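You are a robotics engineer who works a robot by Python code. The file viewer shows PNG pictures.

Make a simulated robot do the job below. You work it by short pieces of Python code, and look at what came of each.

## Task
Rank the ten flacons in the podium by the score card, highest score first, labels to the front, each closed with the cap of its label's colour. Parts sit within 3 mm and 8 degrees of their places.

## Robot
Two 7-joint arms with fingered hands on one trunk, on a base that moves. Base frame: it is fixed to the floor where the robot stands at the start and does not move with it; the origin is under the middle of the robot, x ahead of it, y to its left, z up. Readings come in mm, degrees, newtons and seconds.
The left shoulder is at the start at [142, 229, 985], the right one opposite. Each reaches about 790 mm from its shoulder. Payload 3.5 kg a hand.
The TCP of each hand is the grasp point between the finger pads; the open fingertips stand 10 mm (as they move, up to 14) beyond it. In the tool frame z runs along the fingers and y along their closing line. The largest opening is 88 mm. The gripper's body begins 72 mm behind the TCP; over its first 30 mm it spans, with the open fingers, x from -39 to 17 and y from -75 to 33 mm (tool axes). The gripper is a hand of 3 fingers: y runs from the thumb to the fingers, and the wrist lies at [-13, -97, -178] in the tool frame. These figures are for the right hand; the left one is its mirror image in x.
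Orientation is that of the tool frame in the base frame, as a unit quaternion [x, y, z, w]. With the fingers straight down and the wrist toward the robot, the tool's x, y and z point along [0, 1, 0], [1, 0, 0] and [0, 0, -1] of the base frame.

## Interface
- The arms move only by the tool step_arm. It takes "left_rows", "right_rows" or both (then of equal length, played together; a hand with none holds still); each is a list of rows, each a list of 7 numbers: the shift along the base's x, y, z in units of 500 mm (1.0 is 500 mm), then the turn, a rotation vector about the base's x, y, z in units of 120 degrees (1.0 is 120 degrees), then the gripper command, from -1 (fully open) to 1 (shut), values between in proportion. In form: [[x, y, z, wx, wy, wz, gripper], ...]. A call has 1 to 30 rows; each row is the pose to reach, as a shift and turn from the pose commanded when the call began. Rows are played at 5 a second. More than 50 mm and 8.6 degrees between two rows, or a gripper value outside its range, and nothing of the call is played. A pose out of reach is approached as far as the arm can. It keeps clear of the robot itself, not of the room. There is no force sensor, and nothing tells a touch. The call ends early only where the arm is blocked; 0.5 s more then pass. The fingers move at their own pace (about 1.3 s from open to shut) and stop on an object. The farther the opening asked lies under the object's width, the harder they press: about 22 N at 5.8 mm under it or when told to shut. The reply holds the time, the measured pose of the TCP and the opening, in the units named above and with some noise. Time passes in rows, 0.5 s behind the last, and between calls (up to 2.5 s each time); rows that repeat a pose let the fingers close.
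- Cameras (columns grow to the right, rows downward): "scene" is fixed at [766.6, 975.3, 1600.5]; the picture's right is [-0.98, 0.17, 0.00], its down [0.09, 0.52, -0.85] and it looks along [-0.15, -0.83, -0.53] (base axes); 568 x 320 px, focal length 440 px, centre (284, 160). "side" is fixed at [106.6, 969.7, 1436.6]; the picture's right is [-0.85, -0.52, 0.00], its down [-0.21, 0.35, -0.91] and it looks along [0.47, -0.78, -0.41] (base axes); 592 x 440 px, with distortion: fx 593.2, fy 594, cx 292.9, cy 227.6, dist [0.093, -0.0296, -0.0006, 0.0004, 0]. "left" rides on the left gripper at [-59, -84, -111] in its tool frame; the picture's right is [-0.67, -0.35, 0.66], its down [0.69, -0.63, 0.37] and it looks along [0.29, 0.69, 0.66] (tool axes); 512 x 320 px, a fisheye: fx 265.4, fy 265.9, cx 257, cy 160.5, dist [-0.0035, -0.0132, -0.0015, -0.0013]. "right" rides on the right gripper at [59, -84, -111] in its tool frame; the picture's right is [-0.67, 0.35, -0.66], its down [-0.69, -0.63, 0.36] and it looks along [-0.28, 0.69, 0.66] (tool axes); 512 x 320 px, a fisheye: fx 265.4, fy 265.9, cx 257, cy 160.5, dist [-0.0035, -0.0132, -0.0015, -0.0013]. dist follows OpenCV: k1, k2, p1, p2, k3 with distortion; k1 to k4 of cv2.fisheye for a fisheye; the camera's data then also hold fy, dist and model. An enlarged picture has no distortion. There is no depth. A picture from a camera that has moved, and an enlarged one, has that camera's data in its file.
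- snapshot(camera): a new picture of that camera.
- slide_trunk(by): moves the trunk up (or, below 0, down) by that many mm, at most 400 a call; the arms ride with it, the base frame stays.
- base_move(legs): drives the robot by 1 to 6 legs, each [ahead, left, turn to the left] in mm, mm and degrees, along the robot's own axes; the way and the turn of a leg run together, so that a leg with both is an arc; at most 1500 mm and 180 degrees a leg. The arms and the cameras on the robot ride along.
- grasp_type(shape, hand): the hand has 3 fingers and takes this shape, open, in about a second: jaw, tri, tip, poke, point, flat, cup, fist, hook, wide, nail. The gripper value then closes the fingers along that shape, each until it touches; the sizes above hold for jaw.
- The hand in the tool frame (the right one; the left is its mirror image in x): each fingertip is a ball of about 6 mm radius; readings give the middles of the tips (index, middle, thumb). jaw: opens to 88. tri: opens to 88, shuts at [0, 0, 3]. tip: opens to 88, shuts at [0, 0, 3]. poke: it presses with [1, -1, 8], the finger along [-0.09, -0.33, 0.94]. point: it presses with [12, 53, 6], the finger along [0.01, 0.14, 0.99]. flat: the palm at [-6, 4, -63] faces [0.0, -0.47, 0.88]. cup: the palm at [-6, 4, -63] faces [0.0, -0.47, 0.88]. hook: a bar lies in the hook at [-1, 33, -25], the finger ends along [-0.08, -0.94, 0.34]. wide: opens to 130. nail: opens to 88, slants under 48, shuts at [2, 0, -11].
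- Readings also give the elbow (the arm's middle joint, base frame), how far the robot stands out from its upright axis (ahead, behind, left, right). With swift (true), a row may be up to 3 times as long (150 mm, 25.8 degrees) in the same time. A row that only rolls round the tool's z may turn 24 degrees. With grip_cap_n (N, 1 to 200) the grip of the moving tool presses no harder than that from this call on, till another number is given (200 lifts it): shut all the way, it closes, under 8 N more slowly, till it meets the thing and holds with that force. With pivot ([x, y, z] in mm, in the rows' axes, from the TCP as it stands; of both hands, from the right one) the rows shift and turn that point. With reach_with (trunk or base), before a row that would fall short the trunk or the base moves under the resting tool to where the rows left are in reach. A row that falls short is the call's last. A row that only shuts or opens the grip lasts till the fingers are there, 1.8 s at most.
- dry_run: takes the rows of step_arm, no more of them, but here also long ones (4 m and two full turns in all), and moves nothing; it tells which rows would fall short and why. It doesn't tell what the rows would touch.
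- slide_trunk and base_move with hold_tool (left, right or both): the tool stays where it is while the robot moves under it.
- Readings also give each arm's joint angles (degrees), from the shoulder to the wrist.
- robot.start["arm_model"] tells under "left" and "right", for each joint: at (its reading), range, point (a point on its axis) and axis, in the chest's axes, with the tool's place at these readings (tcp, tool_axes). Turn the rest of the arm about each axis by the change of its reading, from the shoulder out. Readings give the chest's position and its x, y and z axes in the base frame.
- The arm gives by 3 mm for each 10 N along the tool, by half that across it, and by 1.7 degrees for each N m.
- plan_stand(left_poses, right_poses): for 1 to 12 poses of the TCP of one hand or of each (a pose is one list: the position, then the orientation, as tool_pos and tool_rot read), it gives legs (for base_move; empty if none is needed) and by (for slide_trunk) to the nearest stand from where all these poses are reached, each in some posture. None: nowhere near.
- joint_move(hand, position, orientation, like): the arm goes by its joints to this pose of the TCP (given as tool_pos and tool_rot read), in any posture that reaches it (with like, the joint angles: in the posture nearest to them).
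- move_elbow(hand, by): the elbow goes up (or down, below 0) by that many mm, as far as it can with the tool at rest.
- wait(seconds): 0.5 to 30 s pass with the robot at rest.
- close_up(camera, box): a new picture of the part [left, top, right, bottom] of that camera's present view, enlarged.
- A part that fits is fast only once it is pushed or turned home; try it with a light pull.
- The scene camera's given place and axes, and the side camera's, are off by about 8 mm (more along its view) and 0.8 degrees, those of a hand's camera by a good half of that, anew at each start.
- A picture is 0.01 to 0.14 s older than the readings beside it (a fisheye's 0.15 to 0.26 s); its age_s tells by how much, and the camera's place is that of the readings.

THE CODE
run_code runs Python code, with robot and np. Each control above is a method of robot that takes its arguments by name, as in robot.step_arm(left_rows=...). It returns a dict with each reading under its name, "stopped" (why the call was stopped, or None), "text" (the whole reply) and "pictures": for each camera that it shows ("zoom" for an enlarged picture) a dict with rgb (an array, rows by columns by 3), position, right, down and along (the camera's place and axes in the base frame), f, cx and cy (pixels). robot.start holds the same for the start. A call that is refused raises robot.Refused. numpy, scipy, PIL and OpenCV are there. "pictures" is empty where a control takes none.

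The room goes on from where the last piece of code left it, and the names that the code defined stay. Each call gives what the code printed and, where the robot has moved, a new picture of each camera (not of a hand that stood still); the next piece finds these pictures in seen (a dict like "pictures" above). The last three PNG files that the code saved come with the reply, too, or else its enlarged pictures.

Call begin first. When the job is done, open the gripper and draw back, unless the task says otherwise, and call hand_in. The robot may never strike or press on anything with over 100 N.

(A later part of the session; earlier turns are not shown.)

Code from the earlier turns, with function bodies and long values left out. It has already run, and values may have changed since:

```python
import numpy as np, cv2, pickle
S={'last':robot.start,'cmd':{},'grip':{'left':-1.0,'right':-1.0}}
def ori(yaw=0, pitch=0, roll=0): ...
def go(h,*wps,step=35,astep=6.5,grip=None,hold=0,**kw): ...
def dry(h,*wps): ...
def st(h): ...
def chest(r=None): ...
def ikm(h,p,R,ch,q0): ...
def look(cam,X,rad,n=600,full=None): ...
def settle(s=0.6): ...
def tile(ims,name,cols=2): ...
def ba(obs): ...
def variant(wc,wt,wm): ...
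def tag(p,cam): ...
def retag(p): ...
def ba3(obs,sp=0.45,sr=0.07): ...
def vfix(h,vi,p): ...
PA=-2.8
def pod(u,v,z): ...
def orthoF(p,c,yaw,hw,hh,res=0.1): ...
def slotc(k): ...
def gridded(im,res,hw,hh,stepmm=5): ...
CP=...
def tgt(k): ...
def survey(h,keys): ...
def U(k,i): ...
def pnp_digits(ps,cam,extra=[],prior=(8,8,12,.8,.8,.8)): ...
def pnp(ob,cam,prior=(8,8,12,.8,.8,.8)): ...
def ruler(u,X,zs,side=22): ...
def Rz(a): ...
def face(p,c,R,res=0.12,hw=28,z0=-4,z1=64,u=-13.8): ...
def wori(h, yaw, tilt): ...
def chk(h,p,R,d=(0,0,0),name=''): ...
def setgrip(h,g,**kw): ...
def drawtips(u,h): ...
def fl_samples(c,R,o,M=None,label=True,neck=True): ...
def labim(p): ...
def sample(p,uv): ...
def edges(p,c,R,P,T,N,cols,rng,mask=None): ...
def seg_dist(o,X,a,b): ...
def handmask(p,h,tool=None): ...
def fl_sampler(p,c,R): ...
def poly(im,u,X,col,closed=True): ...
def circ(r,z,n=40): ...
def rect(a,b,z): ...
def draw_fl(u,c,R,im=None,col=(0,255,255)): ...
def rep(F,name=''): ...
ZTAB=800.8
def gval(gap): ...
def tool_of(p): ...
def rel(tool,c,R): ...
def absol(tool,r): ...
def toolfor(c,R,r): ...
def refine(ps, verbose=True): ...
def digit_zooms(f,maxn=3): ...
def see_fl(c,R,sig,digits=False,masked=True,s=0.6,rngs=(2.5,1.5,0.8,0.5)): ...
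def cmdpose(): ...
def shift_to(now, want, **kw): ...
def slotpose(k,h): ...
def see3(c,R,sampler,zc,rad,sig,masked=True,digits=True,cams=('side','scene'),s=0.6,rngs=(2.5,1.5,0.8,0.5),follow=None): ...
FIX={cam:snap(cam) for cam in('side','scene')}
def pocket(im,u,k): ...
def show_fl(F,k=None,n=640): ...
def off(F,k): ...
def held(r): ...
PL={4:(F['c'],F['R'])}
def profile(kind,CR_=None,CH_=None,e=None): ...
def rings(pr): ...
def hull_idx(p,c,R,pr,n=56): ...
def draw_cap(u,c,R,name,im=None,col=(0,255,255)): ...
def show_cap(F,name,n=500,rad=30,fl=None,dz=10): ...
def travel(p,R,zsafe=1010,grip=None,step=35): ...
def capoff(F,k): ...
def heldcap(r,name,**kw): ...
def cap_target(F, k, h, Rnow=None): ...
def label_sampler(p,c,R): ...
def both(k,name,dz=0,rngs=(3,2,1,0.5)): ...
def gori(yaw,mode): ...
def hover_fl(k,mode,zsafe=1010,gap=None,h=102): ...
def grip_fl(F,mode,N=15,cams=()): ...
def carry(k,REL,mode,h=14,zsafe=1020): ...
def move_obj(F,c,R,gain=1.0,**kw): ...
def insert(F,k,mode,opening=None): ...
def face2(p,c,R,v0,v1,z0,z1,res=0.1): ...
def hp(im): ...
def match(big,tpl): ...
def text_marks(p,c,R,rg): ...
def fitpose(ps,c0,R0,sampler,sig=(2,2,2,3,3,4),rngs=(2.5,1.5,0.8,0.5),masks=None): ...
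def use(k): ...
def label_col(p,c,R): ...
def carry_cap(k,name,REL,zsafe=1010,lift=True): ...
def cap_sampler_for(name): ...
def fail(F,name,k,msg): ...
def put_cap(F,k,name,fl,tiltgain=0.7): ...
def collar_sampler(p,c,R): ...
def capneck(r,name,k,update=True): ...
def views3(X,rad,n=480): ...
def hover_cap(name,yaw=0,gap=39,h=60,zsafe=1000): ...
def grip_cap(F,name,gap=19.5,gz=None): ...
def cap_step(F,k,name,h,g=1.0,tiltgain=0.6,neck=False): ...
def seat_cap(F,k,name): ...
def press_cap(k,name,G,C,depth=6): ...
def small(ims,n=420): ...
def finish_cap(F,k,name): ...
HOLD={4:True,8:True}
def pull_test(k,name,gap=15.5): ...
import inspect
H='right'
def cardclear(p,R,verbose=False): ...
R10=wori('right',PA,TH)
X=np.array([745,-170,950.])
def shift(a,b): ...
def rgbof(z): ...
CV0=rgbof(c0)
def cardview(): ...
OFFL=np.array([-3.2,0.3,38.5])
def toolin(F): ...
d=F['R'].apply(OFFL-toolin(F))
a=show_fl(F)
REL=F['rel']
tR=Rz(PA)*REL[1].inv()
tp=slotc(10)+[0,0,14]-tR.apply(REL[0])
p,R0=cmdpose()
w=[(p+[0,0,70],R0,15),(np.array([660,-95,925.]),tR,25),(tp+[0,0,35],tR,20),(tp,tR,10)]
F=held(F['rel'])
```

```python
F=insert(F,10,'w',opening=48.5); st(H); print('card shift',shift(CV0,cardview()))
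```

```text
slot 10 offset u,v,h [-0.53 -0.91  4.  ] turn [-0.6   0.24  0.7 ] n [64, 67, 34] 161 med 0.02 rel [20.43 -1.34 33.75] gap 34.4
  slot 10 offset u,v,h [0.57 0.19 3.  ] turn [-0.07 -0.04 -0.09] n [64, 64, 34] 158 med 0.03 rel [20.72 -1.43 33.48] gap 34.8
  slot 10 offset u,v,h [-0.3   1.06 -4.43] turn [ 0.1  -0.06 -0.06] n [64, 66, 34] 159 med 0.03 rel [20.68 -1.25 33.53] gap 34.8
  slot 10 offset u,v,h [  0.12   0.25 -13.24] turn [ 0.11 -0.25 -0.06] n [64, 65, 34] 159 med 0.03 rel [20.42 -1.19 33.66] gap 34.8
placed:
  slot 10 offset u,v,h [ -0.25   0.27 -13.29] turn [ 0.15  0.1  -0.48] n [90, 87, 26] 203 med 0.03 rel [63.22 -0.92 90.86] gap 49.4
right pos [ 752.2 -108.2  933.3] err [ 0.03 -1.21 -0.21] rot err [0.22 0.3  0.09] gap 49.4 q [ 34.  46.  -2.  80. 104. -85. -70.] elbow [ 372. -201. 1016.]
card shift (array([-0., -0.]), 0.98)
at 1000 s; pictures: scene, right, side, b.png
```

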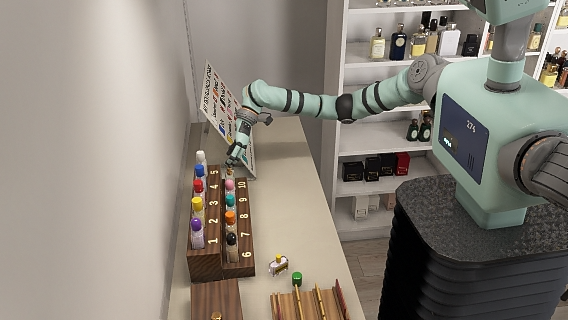

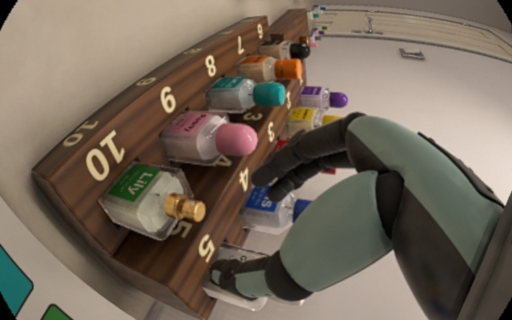

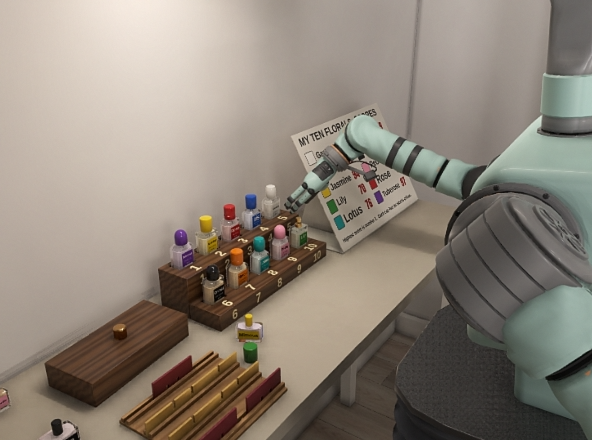

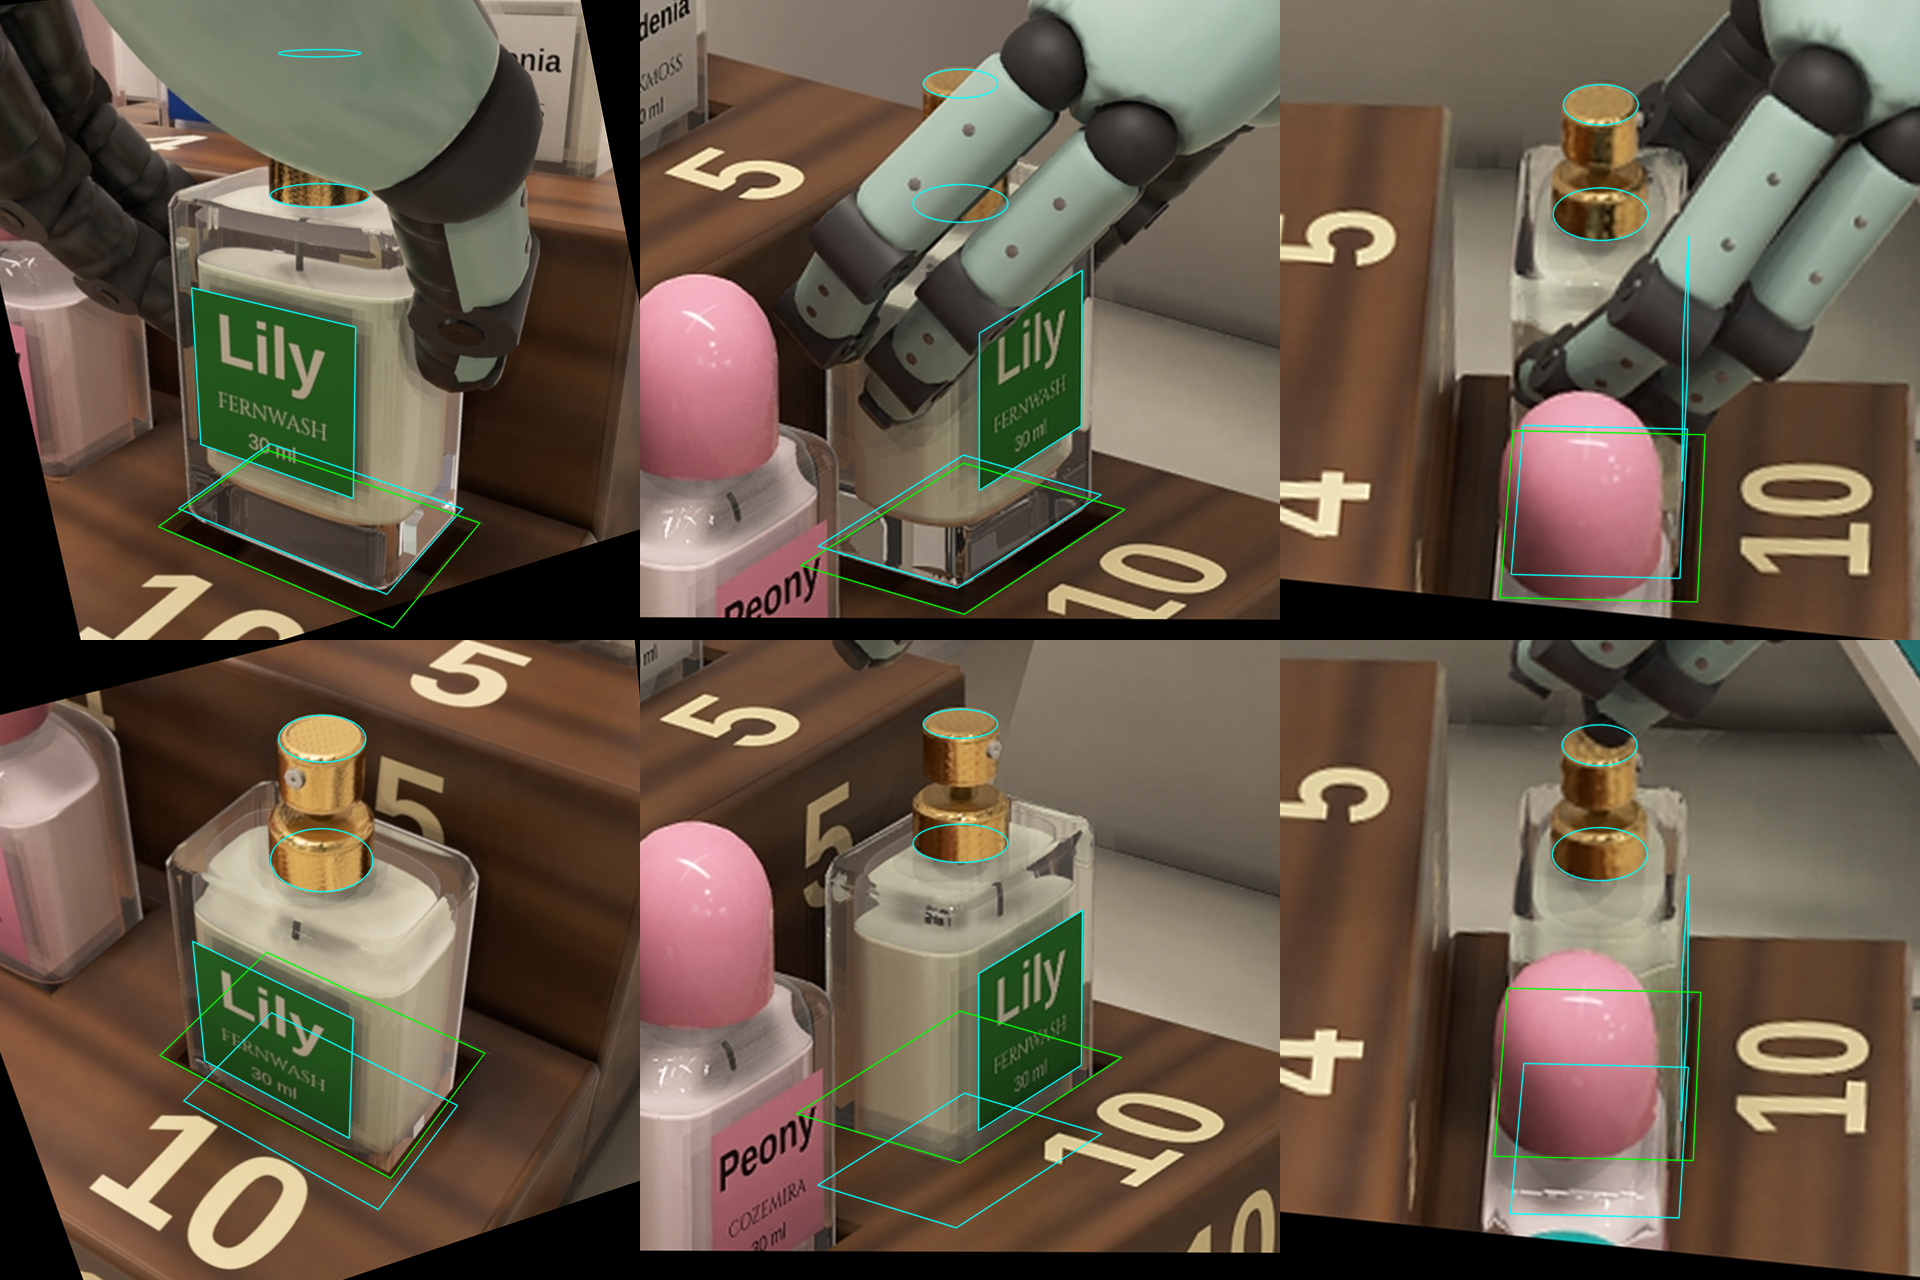

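```python
for yaw in (0,20,35,50,80):
  for z in (821,920):
    q,e,m=ikm(H,np.array([623,271.,z]),ori(yaw),chest(),np.array([50,35,-40,110,60,-90,70.])); print(yaw,z,q.round(),round(e,2),round(m,1))
p,tR=cmdpose(); w=[(p+[0,0,22],tR,10),(np.array([660,-80,955.]),tR,30),(np.array([650,80,950.]),ori(50),30),(np.array([623,271,925.]),ori(30),30)]
print(dry(H,*w)); go(H,*w,grip=gval(37)); st(H); settle()
Xg=np.array([632,268,815.])
tile(views3(Xg,75,640),'a.png',3)
```

```text
0 821 [  48.   12.  -59.   93.   42. -107.  106.] 0.0 35.2
0 920 [  69.   22.  -67.  103.   70. -118.  125.] 0.0 41.1
20 821 [ 52.  21. -64.  96.  45. -88.  86.] 0.0 43.6
20 920 [ 71.  29. -69. 106.  65. -96. 100.] 0.0 37.9
35 821 [ 53.  25. -64.  96.  49. -76.  66.] 0.0 47.5
35 920 [ 69.  32. -67. 106.  65. -83.  78.] 0.0 38.0
50 821 [ 53.  26. -62.  94.  57. -67.  43.] 0.0 49.1
50 920 [ 66.  33. -63. 104.  71. -75.  54.] 0.0 40.3
80 821 [ 54.  25. -57.  84.  85. -65.  -6.] 0.0 47.6
80 920 [ 64.  30. -56.  94.  94. -74.   7.] 0.0 50.5
every row is in reach
right fingertips at the last pose, as now bent (base frame): [[646.0, 291.0, 922.0], [653.0, 279.0, 922.0], [595.0, 256.0, 922.0]]
right pos [624.5 272.8 925.6] err [1.5 1.8 0.6] rot err [ 0.45 -0.13 -0.1 ] gap 37.7 q [  51.   17.  -45.  106.   60. -107.   72.] elbow [448. -34. 991.]
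at 1007 s; pictures: scene, right, side, a.png
```

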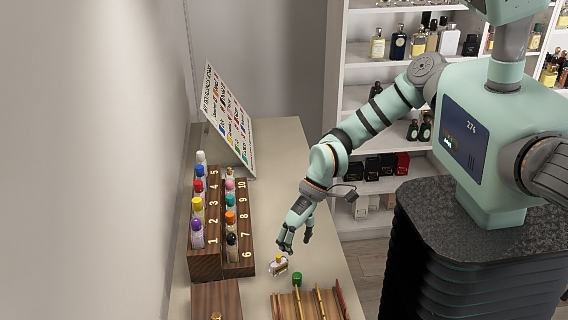

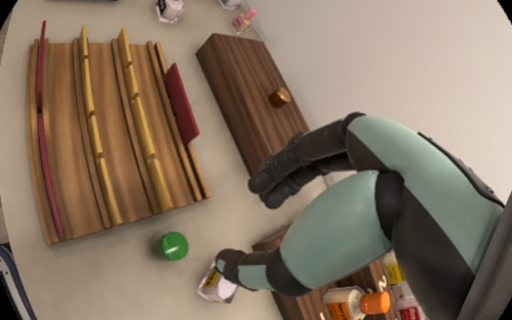

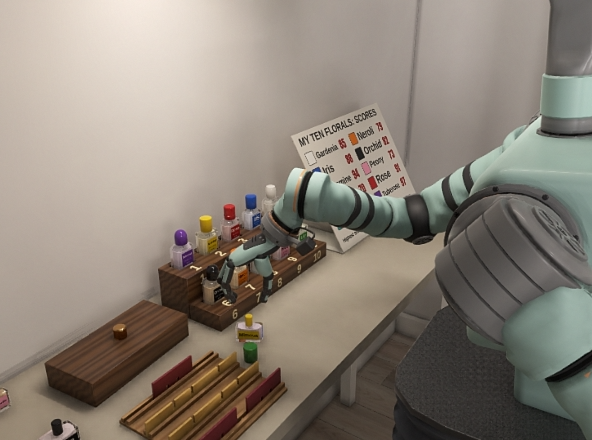

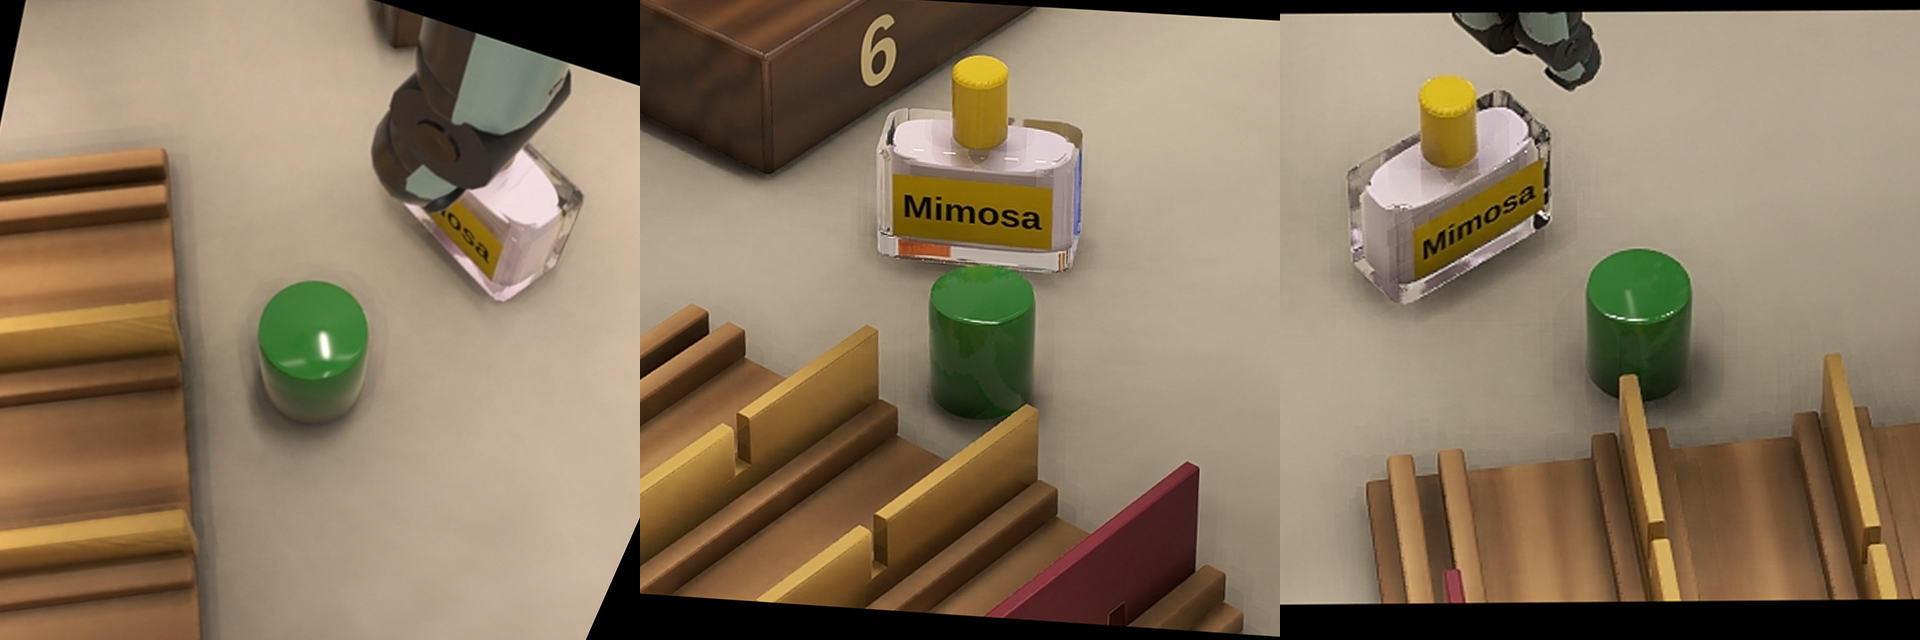

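```python
V=views3(Xg,75,640)
def ray_(z,u,v):
    d=np.array(z['along'])+np.array(z['right'])*(u-z['cx'])/z['f']+np.array(z['down'])*(v-z['cy'])/z['f']; return np.array(z['position'],float),d/np.linalg.norm(d)
def onz_(z,u,v,h=ZTAB):
    o,d=ray_(z,u,v); return o+d*(h-o[2])/d[2]
def tri_(*obs):
    A=np.zeros((3,3)); b=np.zeros(3)
    for z,u,v in obs:
        o,d=ray_(z,u,v); M=np.eye(3)-np.outer(d,d); A+=M; b+=M@o
    return np.linalg.solve(A,b)
print('mimosa front corners',onz_(V[1],240,255),onz_(V[1],432,272),onz_(V[2],118,305),onz_(V[0],503,301))
print('mimosa top',tri_((V[1],340,70),(V[2],168,93)))
print('plate1',tri_((V[1],228,326),(V[2],349,377),(V[0],170,303)),'plate2',tri_((V[1],388,406),(V[2],552,355),(V[0],183,512)))
print('rack edge',onz_(V[0],174,250,808),onz_(V[0],198,620,808),onz_(V[2],88,483,808))
G=see3(np.r_[CP['green'][:2],ZTAB],Rz(0),cap_sampler_for('green'),14,30,(2,2,0.3,.05,.05,.01),digits=False,cams=()); print(G['c'],G['per'],G['inl'])
```

```text
mimosa front corners [676.09 242.25 800.8 ] [634.41 219.73 800.8 ] [676.18 241.59 800.8 ] [636.05 220.48 800.8 ]
mimosa top [659.78 223.32 851.19]
plate1 [632.55 301.41 832.38] plate2 [585.94 303.64 832.23]
rack edge [660.64 300.13 808.  ] [570.22 304.94 808.  ] [692.43 301.41 808.  ]
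[624.17 271.02 800.47] [56] 56
at 1008 s; pictures: scene, side, 2429_zoom.png, 2430_zoom.png, 2433_zoom.png
```

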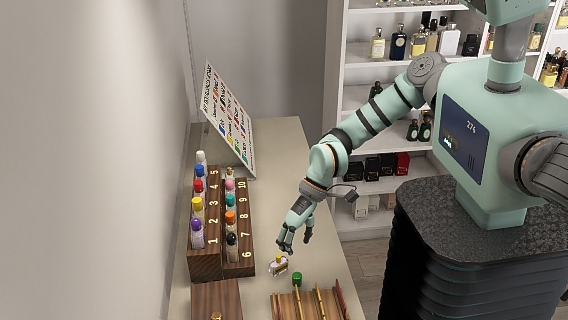

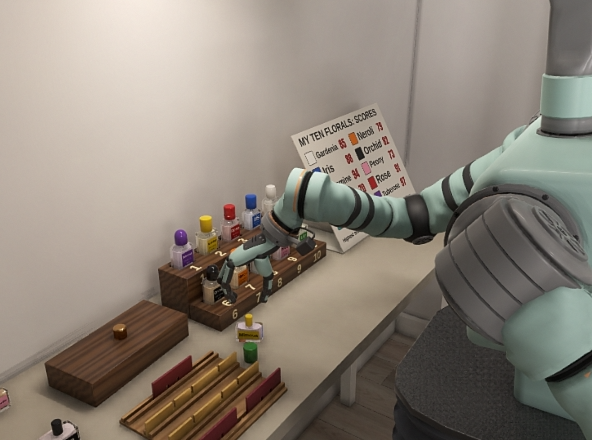

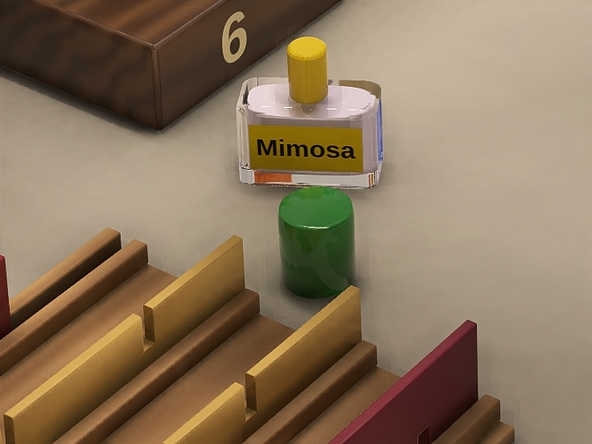

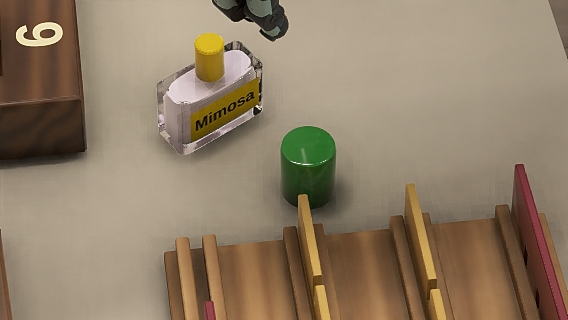

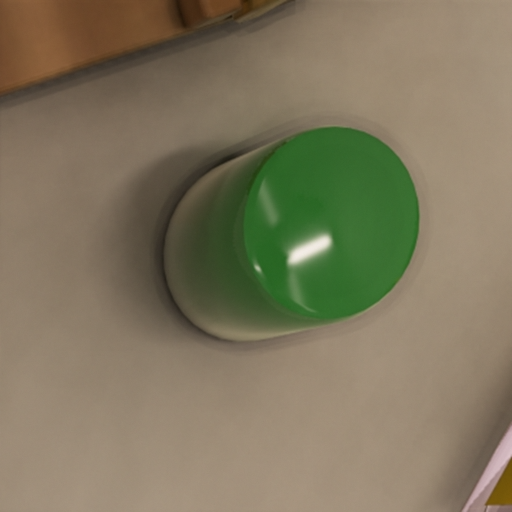

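```python
CP['green']=(G['c'][0],G['c'][1]) if not isinstance(CP['green'],np.ndarray) else np.r_[G['c'][:2],CP['green'][2:]]
p,tR=cmdpose(); go(H,(np.array([623,272,905.]),ori(9),20)); st(H)
F=hover_cap('green',yaw=9,gap=37,h=66,zsafe=880); st(H); tile(show_cap(F,'green')+[look('scene',Xg+[0,0,20],75,500,FIX['scene']),look('side',Xg+[0,0,20],75,500,FIX['side'])],'a.png',3)
```

```text
right pos [623.2 272.6 906. ] err [0.2 0.6 1. ] rot err [ 0.34 -0.14 -0.4 ] gap 37.7 q [  50.   12.  -48.  104.   52. -120.   98.] elbow [440. -10. 984.]
green hover rel [-2.69 -1.28 66.91] c [623.47 269.91 800.5 ] [47] 45
right pos [623.9 272.1 868. ] err [-0.08 -0.11  1.2 ] rot err [ 0.26 -0.22 -0.24] gap 37.7 q [  49.   14.  -53.  100.   47. -110.   96.] elbow [434. -20. 974.]
at 1011 s; pictures: scene, right, side, a.png
```

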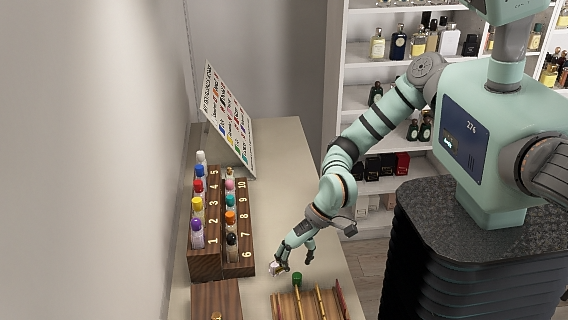

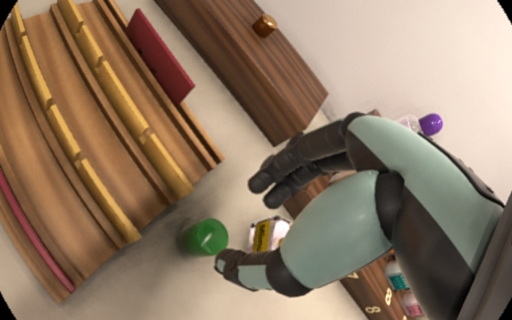

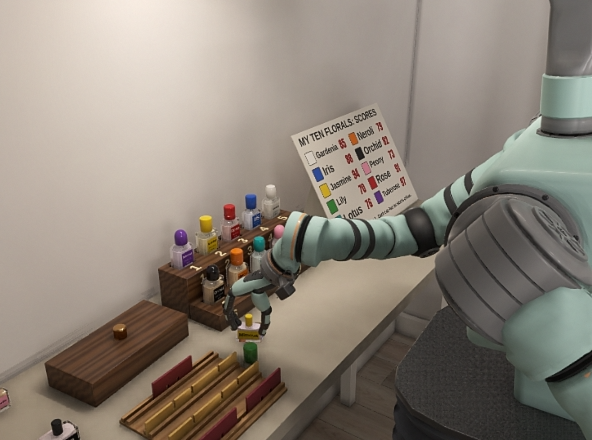

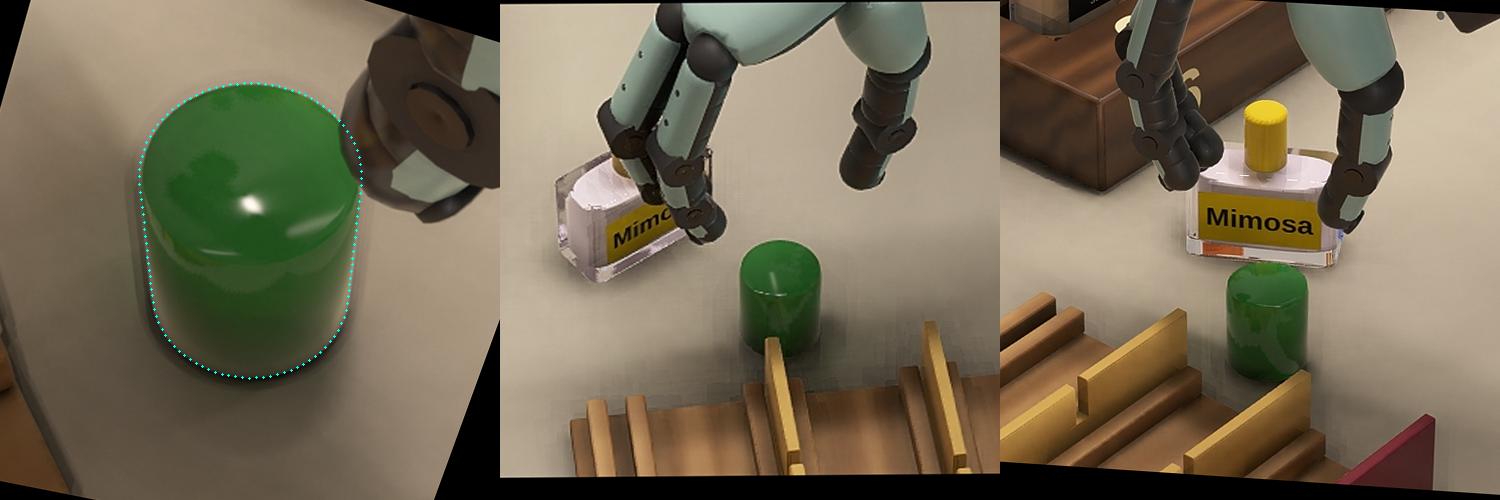

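```python
F=grip_cap(F,'green',gap=16.3,gz=20.5); tile(F['ims']+[look('scene',Xg+[0,0,10],75,500,FIX['scene']),look('side',Xg+[0,0,10],75,500,FIX['side'])],'a.png',2); st(H)
```

```text
low rel [-0.91  1.21 21.14] [47] 44
 low rel [-1.73  0.54 20.78] [43] 43
 held rel [-2.72  0.52 20.23] tilt [-1.42  0.12 -0.  ] [32] 32 gap 19.0 [[4.6, 15.4, 3.3], [-9.4, 14.7, 3.1], [-0.2, -16.1, 2.3]]
right pos [623.3 271.6 820.8] err [-0.83  0.35  0.94] rot err [ 0.34 -0.14 -0.24] gap 19.0 q [  46.   14.  -57.   96.   40. -100.   94.] elbow [428. -24. 966.]
at 1017 s; pictures: scene, right, side, a.png
```

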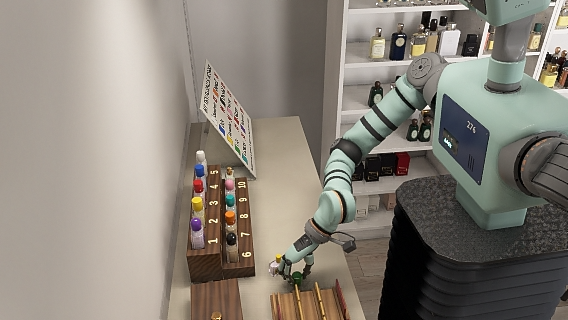

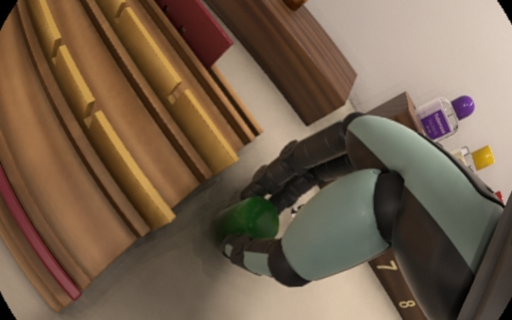

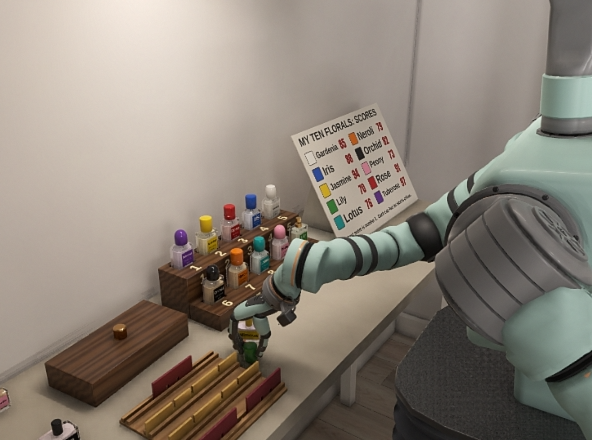

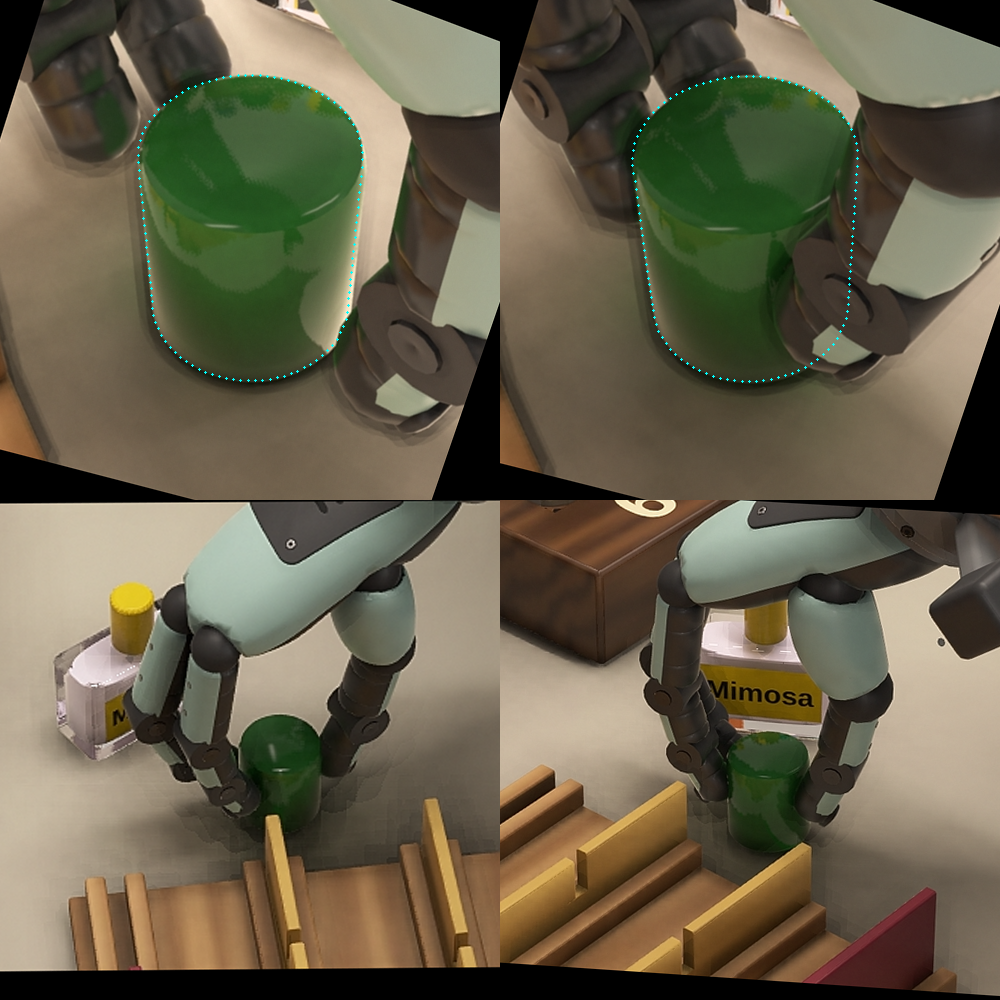

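```python
Y10=47; REL=F['rel']; tR=ori(Y10); tp=PL[10][0]+[0,0,90]-tR.apply(REL[0]); print(tp,cardclear(tp-[0,0,33],tR))
p,R0=cmdpose(); w=[(p+[0,0,16],R0,6),(p+[0,0,95],R0,18),(np.array([640,120,945.]),ori(35),30),(np.array([665,-85,960.]),tR,30),(np.r_[tp[:2],960],tR,20),(tp,tR,10)]
print(dry(H,*w)); go(H,*w); st(H)
F=heldcap(REL,'green'); F=heldcap(F['rel'],'green'); capoff(F,10)
tile(show_cap(F,'green',640,36,PL[10],0)+[look('scene',X,130,640,FIX['scene']),look('side',X,130,640,FIX['side'])],'a.png',3)
```

```text
[ 751.55 -105.48  933.84] (np.float64(24.8), array([-24.  , -50.  , -14.14,   0.  ]))
every row is in reach
right fingertips at the last pose, as now bent (base frame): [[757.0, -90.0, 930.0], [768.0, -100.0, 931.0], [740.0, -116.0, 932.0]]
right pos [ 750.6 -105.1  933.9] err [-0.95  0.38  0.06] rot err [ 0.13  0.32 -0.28] gap 19.1 q [ 46.  50. -15.  71. 103. -89. -12.] elbow [ 409. -200. 1062.]
  cap over 10 u,v,h [-1.47  1.12 91.68] tilt [-2.13 -0.83] n [32, 35, 38] 103 med 0.05 rel [-3.01 -0.43 19.35] gap 19.1
at 1025 s; pictures: scene, right, side, a.png
```

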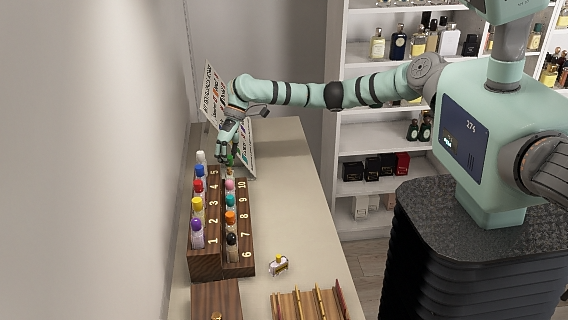

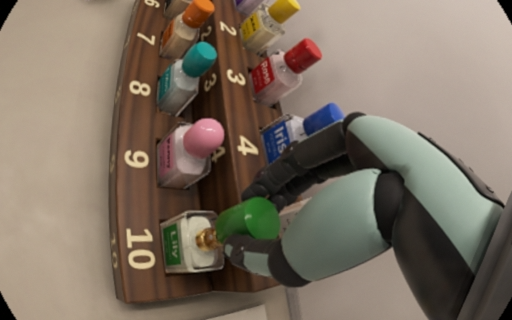

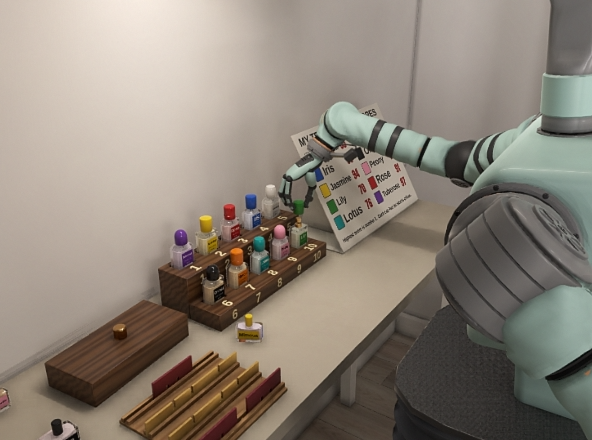

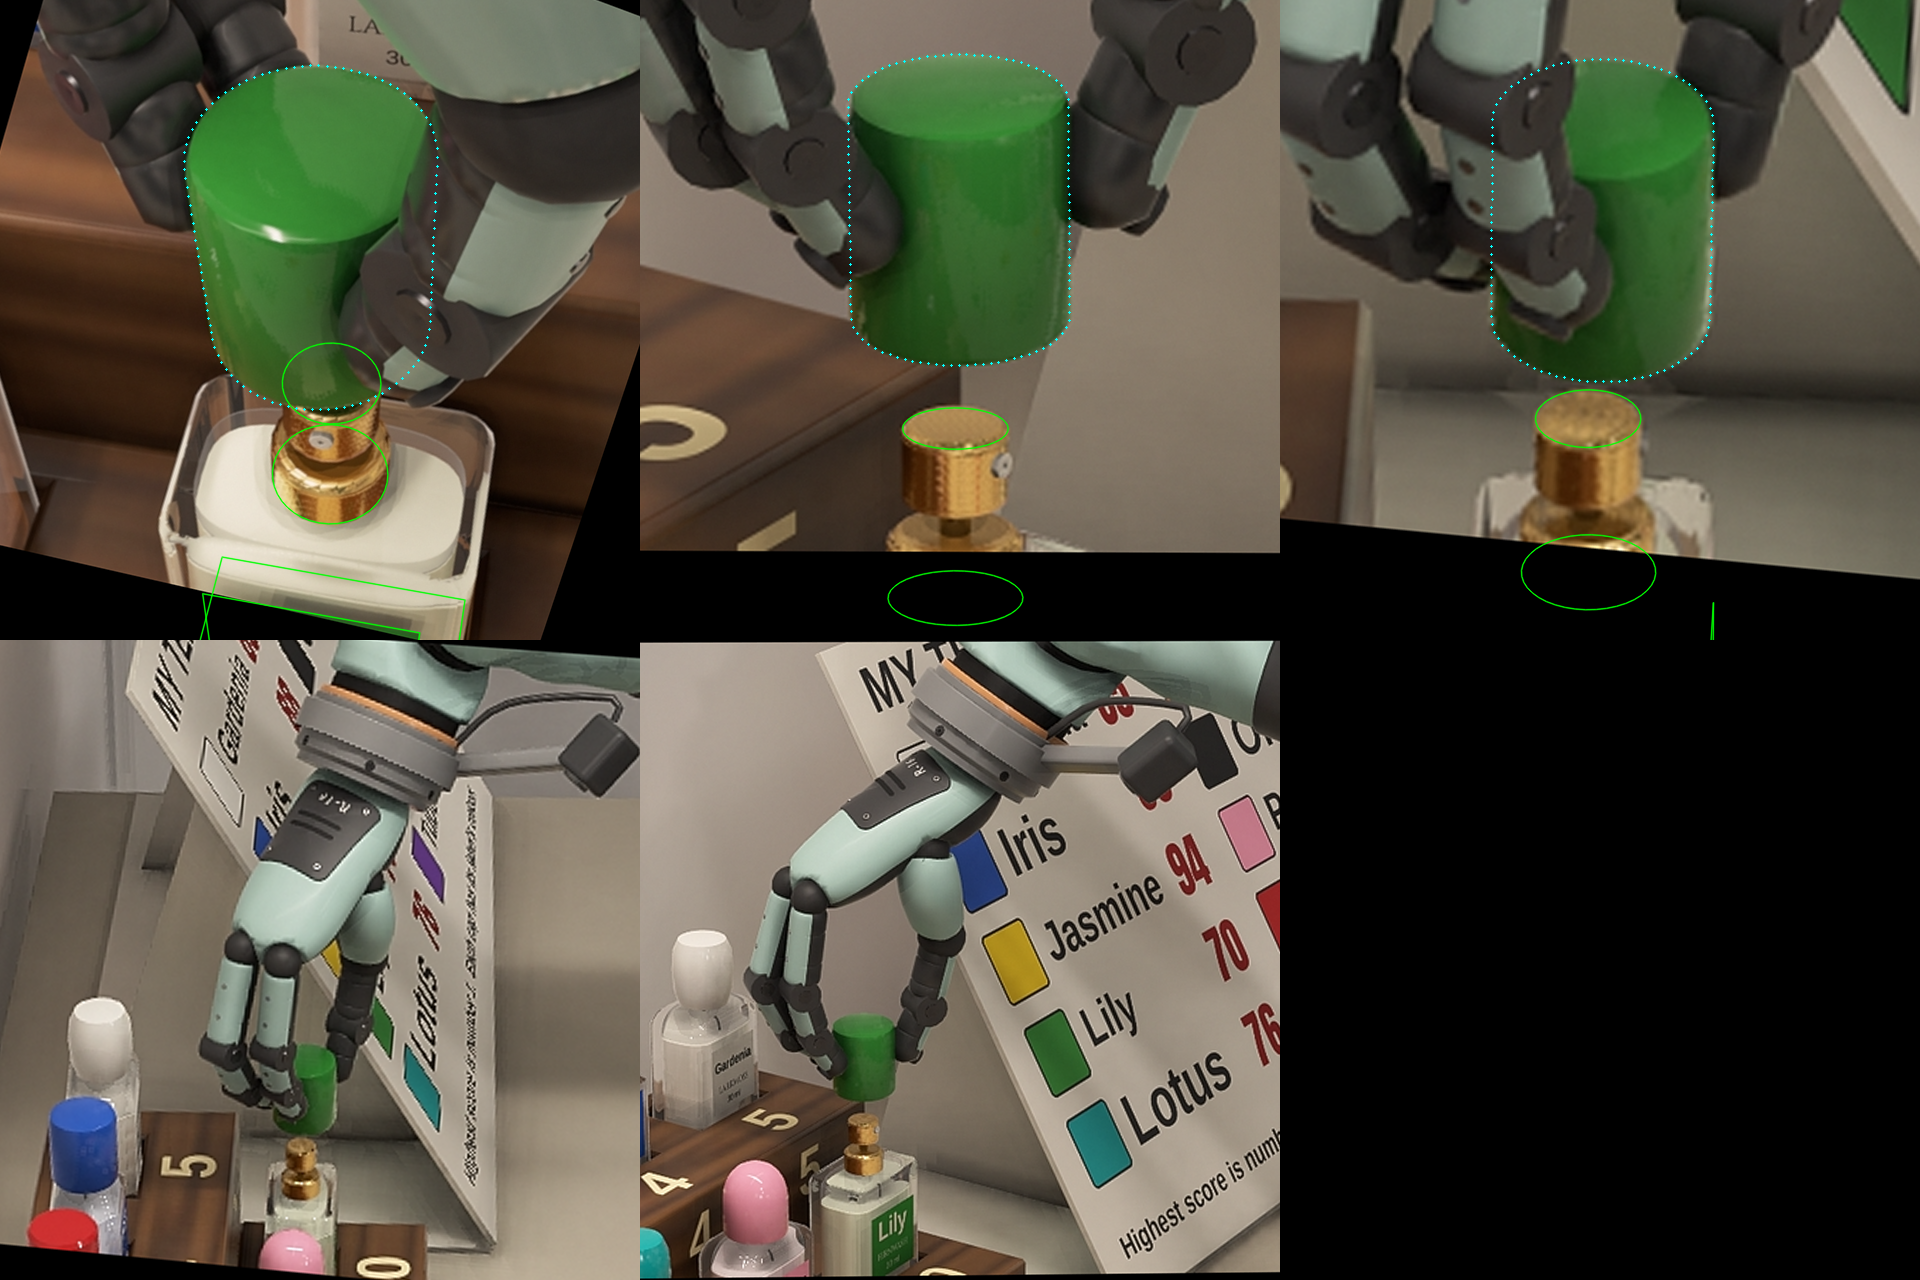

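```python
def patch(f,name,*subs):
    s=inspect.getsource(f).replace('def '+f.__name__,'def '+name)
    for a,b in subs:
        assert a in s,a
        s=s.replace(a,b)
    exec(s,globals())
patch(seat_cap,'seat10',('name,58,0.5','name,59.5,0.5'),('gval(36)','gval(33)'))
patch(press_cap,'press10',('ori(PA+(90 if k>5 else 0))','ori(Y10)'),('gval(38)','gval(35)'))
patch(pull_test,'pull10',('ori(PA+(90 if k>5 else 0))','ori(Y10)'),(",18.)]",",21.)]"),('gval(37)','gval(34)'))
G,C,i1=seat10(F,10,'green'); G,C,d,im2=both(10,'green'); tile(small(i1+im2),'a.png',3); st(H); print('card shift',shift(CV0,cardview()))
```

```text
cap over 10 u,v,h [-0.67 -0.3  82.03] tilt [-1.26 -0.19] n [32, 35, 38] 105 med 0.06 rel [-2.86 -0.46 19.41] gap 19.1
   flacon [ -0.21   0.18 -13.16] [62, 66, 12] 140  cap over 10 u,v,h [ 0.65 -0.28 66.13] tilt [ 0.05 -1.18] n [33, 36, 37] 106 med 0.06 rel [-2.8  -0.05 19.72] gap 17.0
   flacon [ -0.18   0.16 -13.19] [62, 66, 13] 141  cap over 10 u,v,h [ 0.1  -0.44 66.96] tilt [-0.77 -2.01] n [34, 34, 37] 105 med 0.05 rel [-3.57 -0.22 19.8 ] gap 17.6
  cap over 10 u,v,h [-0.24  0.11 62.31] tilt [ 0.48 -1.18] n [33, 34, 38] 105 med 0.05 rel [-2.95  0.1  19.9 ] gap 17.5
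  cap over 10 u,v,h [-0.5  -0.11 59.87] tilt [ 0.34 -0.65] n [34, 36, 38] 108 med 0.05 rel [-2.78 -0.09 19.87] gap 17.9
released:
  slot 10 offset u,v,h [ -0.15   0.15 -13.33] turn [ 0.05  0.   -0.52] n [56, 56, 0] 112 med 0.03 rel [ -4.67  -1.23 111.5 ] gap 34.6
  cap on flacon [-0.48 -0.24 57.08] tilt [-0.11 -0.58 -0.  ] 144 144
  slot 10 offset u,v,h [ -0.17   0.16 -13.32] turn [ 0.07  0.02 -0.51] n [56, 56, 0] 112 med 0.03 rel [ -4.66  -1.31 111.55] gap 34.6
  cap on flacon [-0.48 -0.23 57.08] tilt [-0.12 -0.62 -0.  ] 145 145
right pos [ 753.4 -106.7  935.1] err [ 0.13 -0.23  0.51] rot err [ 0.17 -0.   -0.17] gap 34.6 q [ 46.  50. -15.  69. 104. -90. -13.] elbow [ 411. -199. 1064.]
card shift (array([-0.01, -0.  ]), 0.87)
at 1037 s; pictures: scene, right, side, a.png
```

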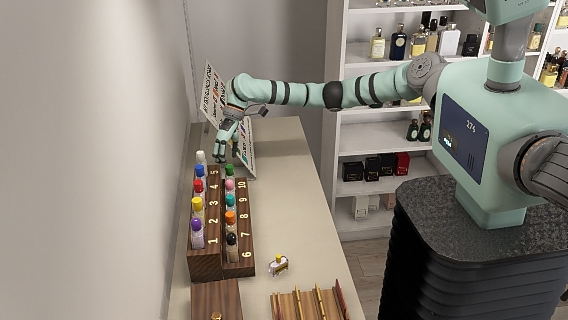

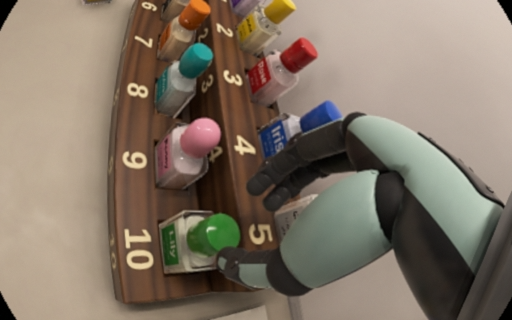

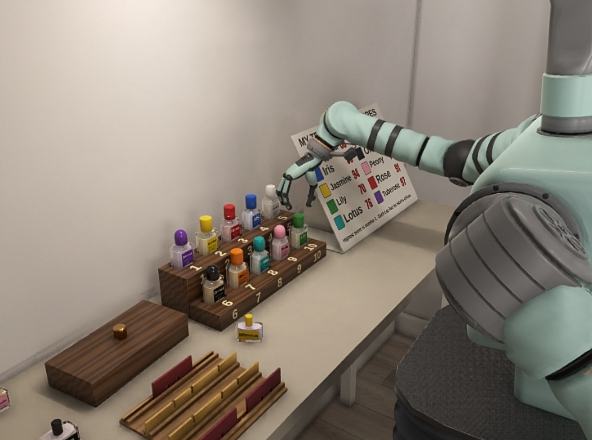

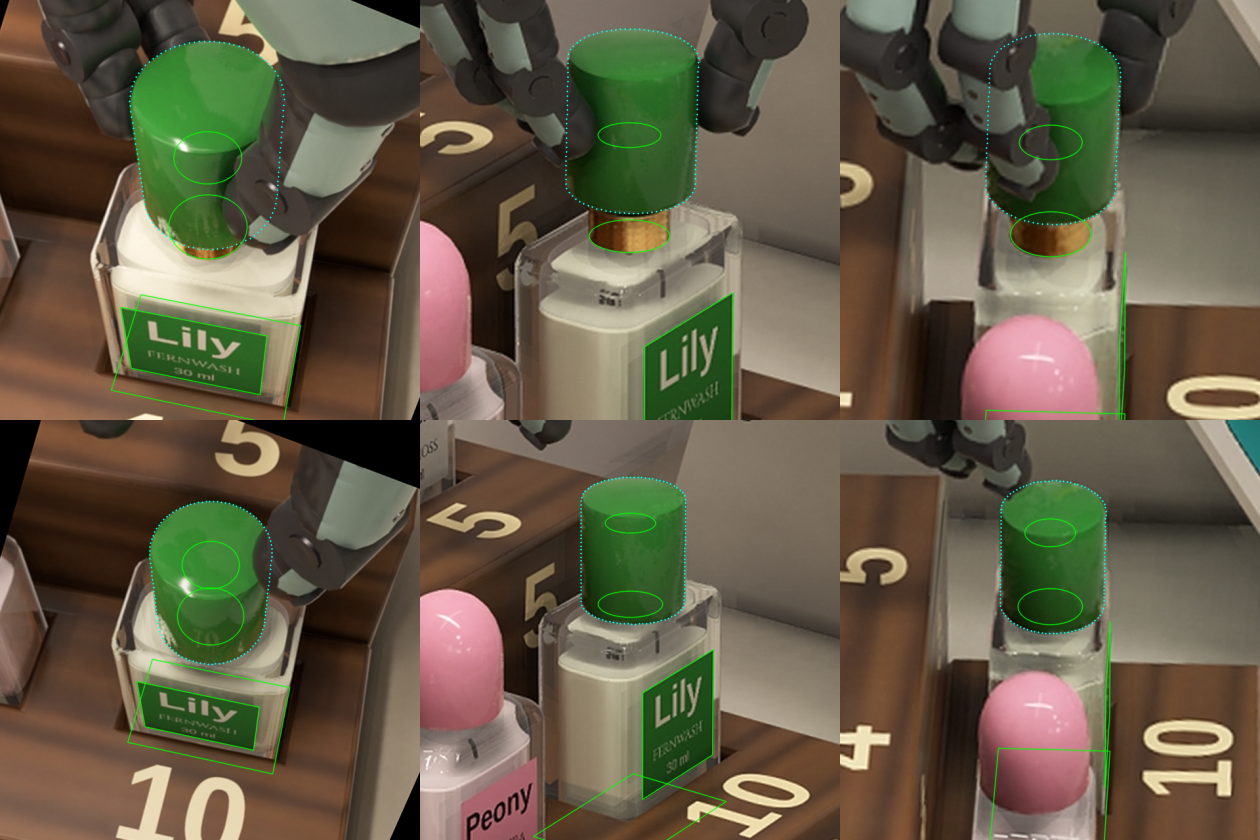

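```python
i2=press10(10,'green',G,C); ok,i3,i4=pull10(10,'green'); HOLD[10]=ok; tile(small(i2+i3+i4),'b.png',3); st(H); print(HOLD); print('card shift',shift(CV0,cardview()))
```

```text
over cap, error [ 0.4  -0.27 -0.8 ]
right pos [ 751.2 -106.9  917.4] err [-1.55  1.62  7.66] rot err [ 0.43 -0.17 -0.33] gap 0.0 q [ 45.  49. -15.  69. 102. -87. -16.] elbow [ 409. -198. 1054.]
  slot 10 offset u,v,h [ -0.42   0.35 -13.29] turn [ 0.13  0.06 -0.31] n [56, 56, 0] 112 med 0.03 rel [ -1.74   0.63 104.11] gap 34.5
  cap on flacon [ 0.19 -0.02 57.49] tilt [-0.3  -0.75 -0.  ] 148 148
  grip 19.0 [[5.9, 16.0, 2.9], [-9.9, 15.4, 3.3], [0.4, -15.3, 2.1]]
pull:
  slot 10 offset u,v,h [ 0.13 -1.25 -9.31] turn [-0.76 -0.2   0.52] n [56, 56, 0] 112 med 0.02 rel [-1.58  0.08 78.29] gap 18.4
  cap on flacon [ 0.21  0.1  57.44] tilt [-0.15 -0.77 -0.  ] 105 105
HOLDS 4.0
  slot 10 offset u,v,h [ -0.7   -1.09 -13.33] turn [0.17 0.07 0.15] n [56, 56, 0] 112 med 0.04 rel [ -1.64  -0.48 127.13] gap 32.7
  cap on flacon [ 0.12 -0.02 57.5 ] tilt [-0.35 -0.56 -0.  ] 160 160
right pos [ 752.7 -107.9  951.3] err [-0.95  0.46  0.99] rot err [ 0.19  0.17 -0.18] gap 32.7 q [ 47.  50. -14.  71. 104. -92. -11.] elbow [ 415. -200. 1067.]
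{4: True, 8: True, 9: np.True_, 3: np.True_, 5: np.True_, 2: np.True_, 1: np.True_, 7: np.True_, 6: np.True_, 10: np.True_}
card shift (array([-0.01,  0.  ]), 0.75)
at 1058 s; pictures: scene, right, side, b.png
```

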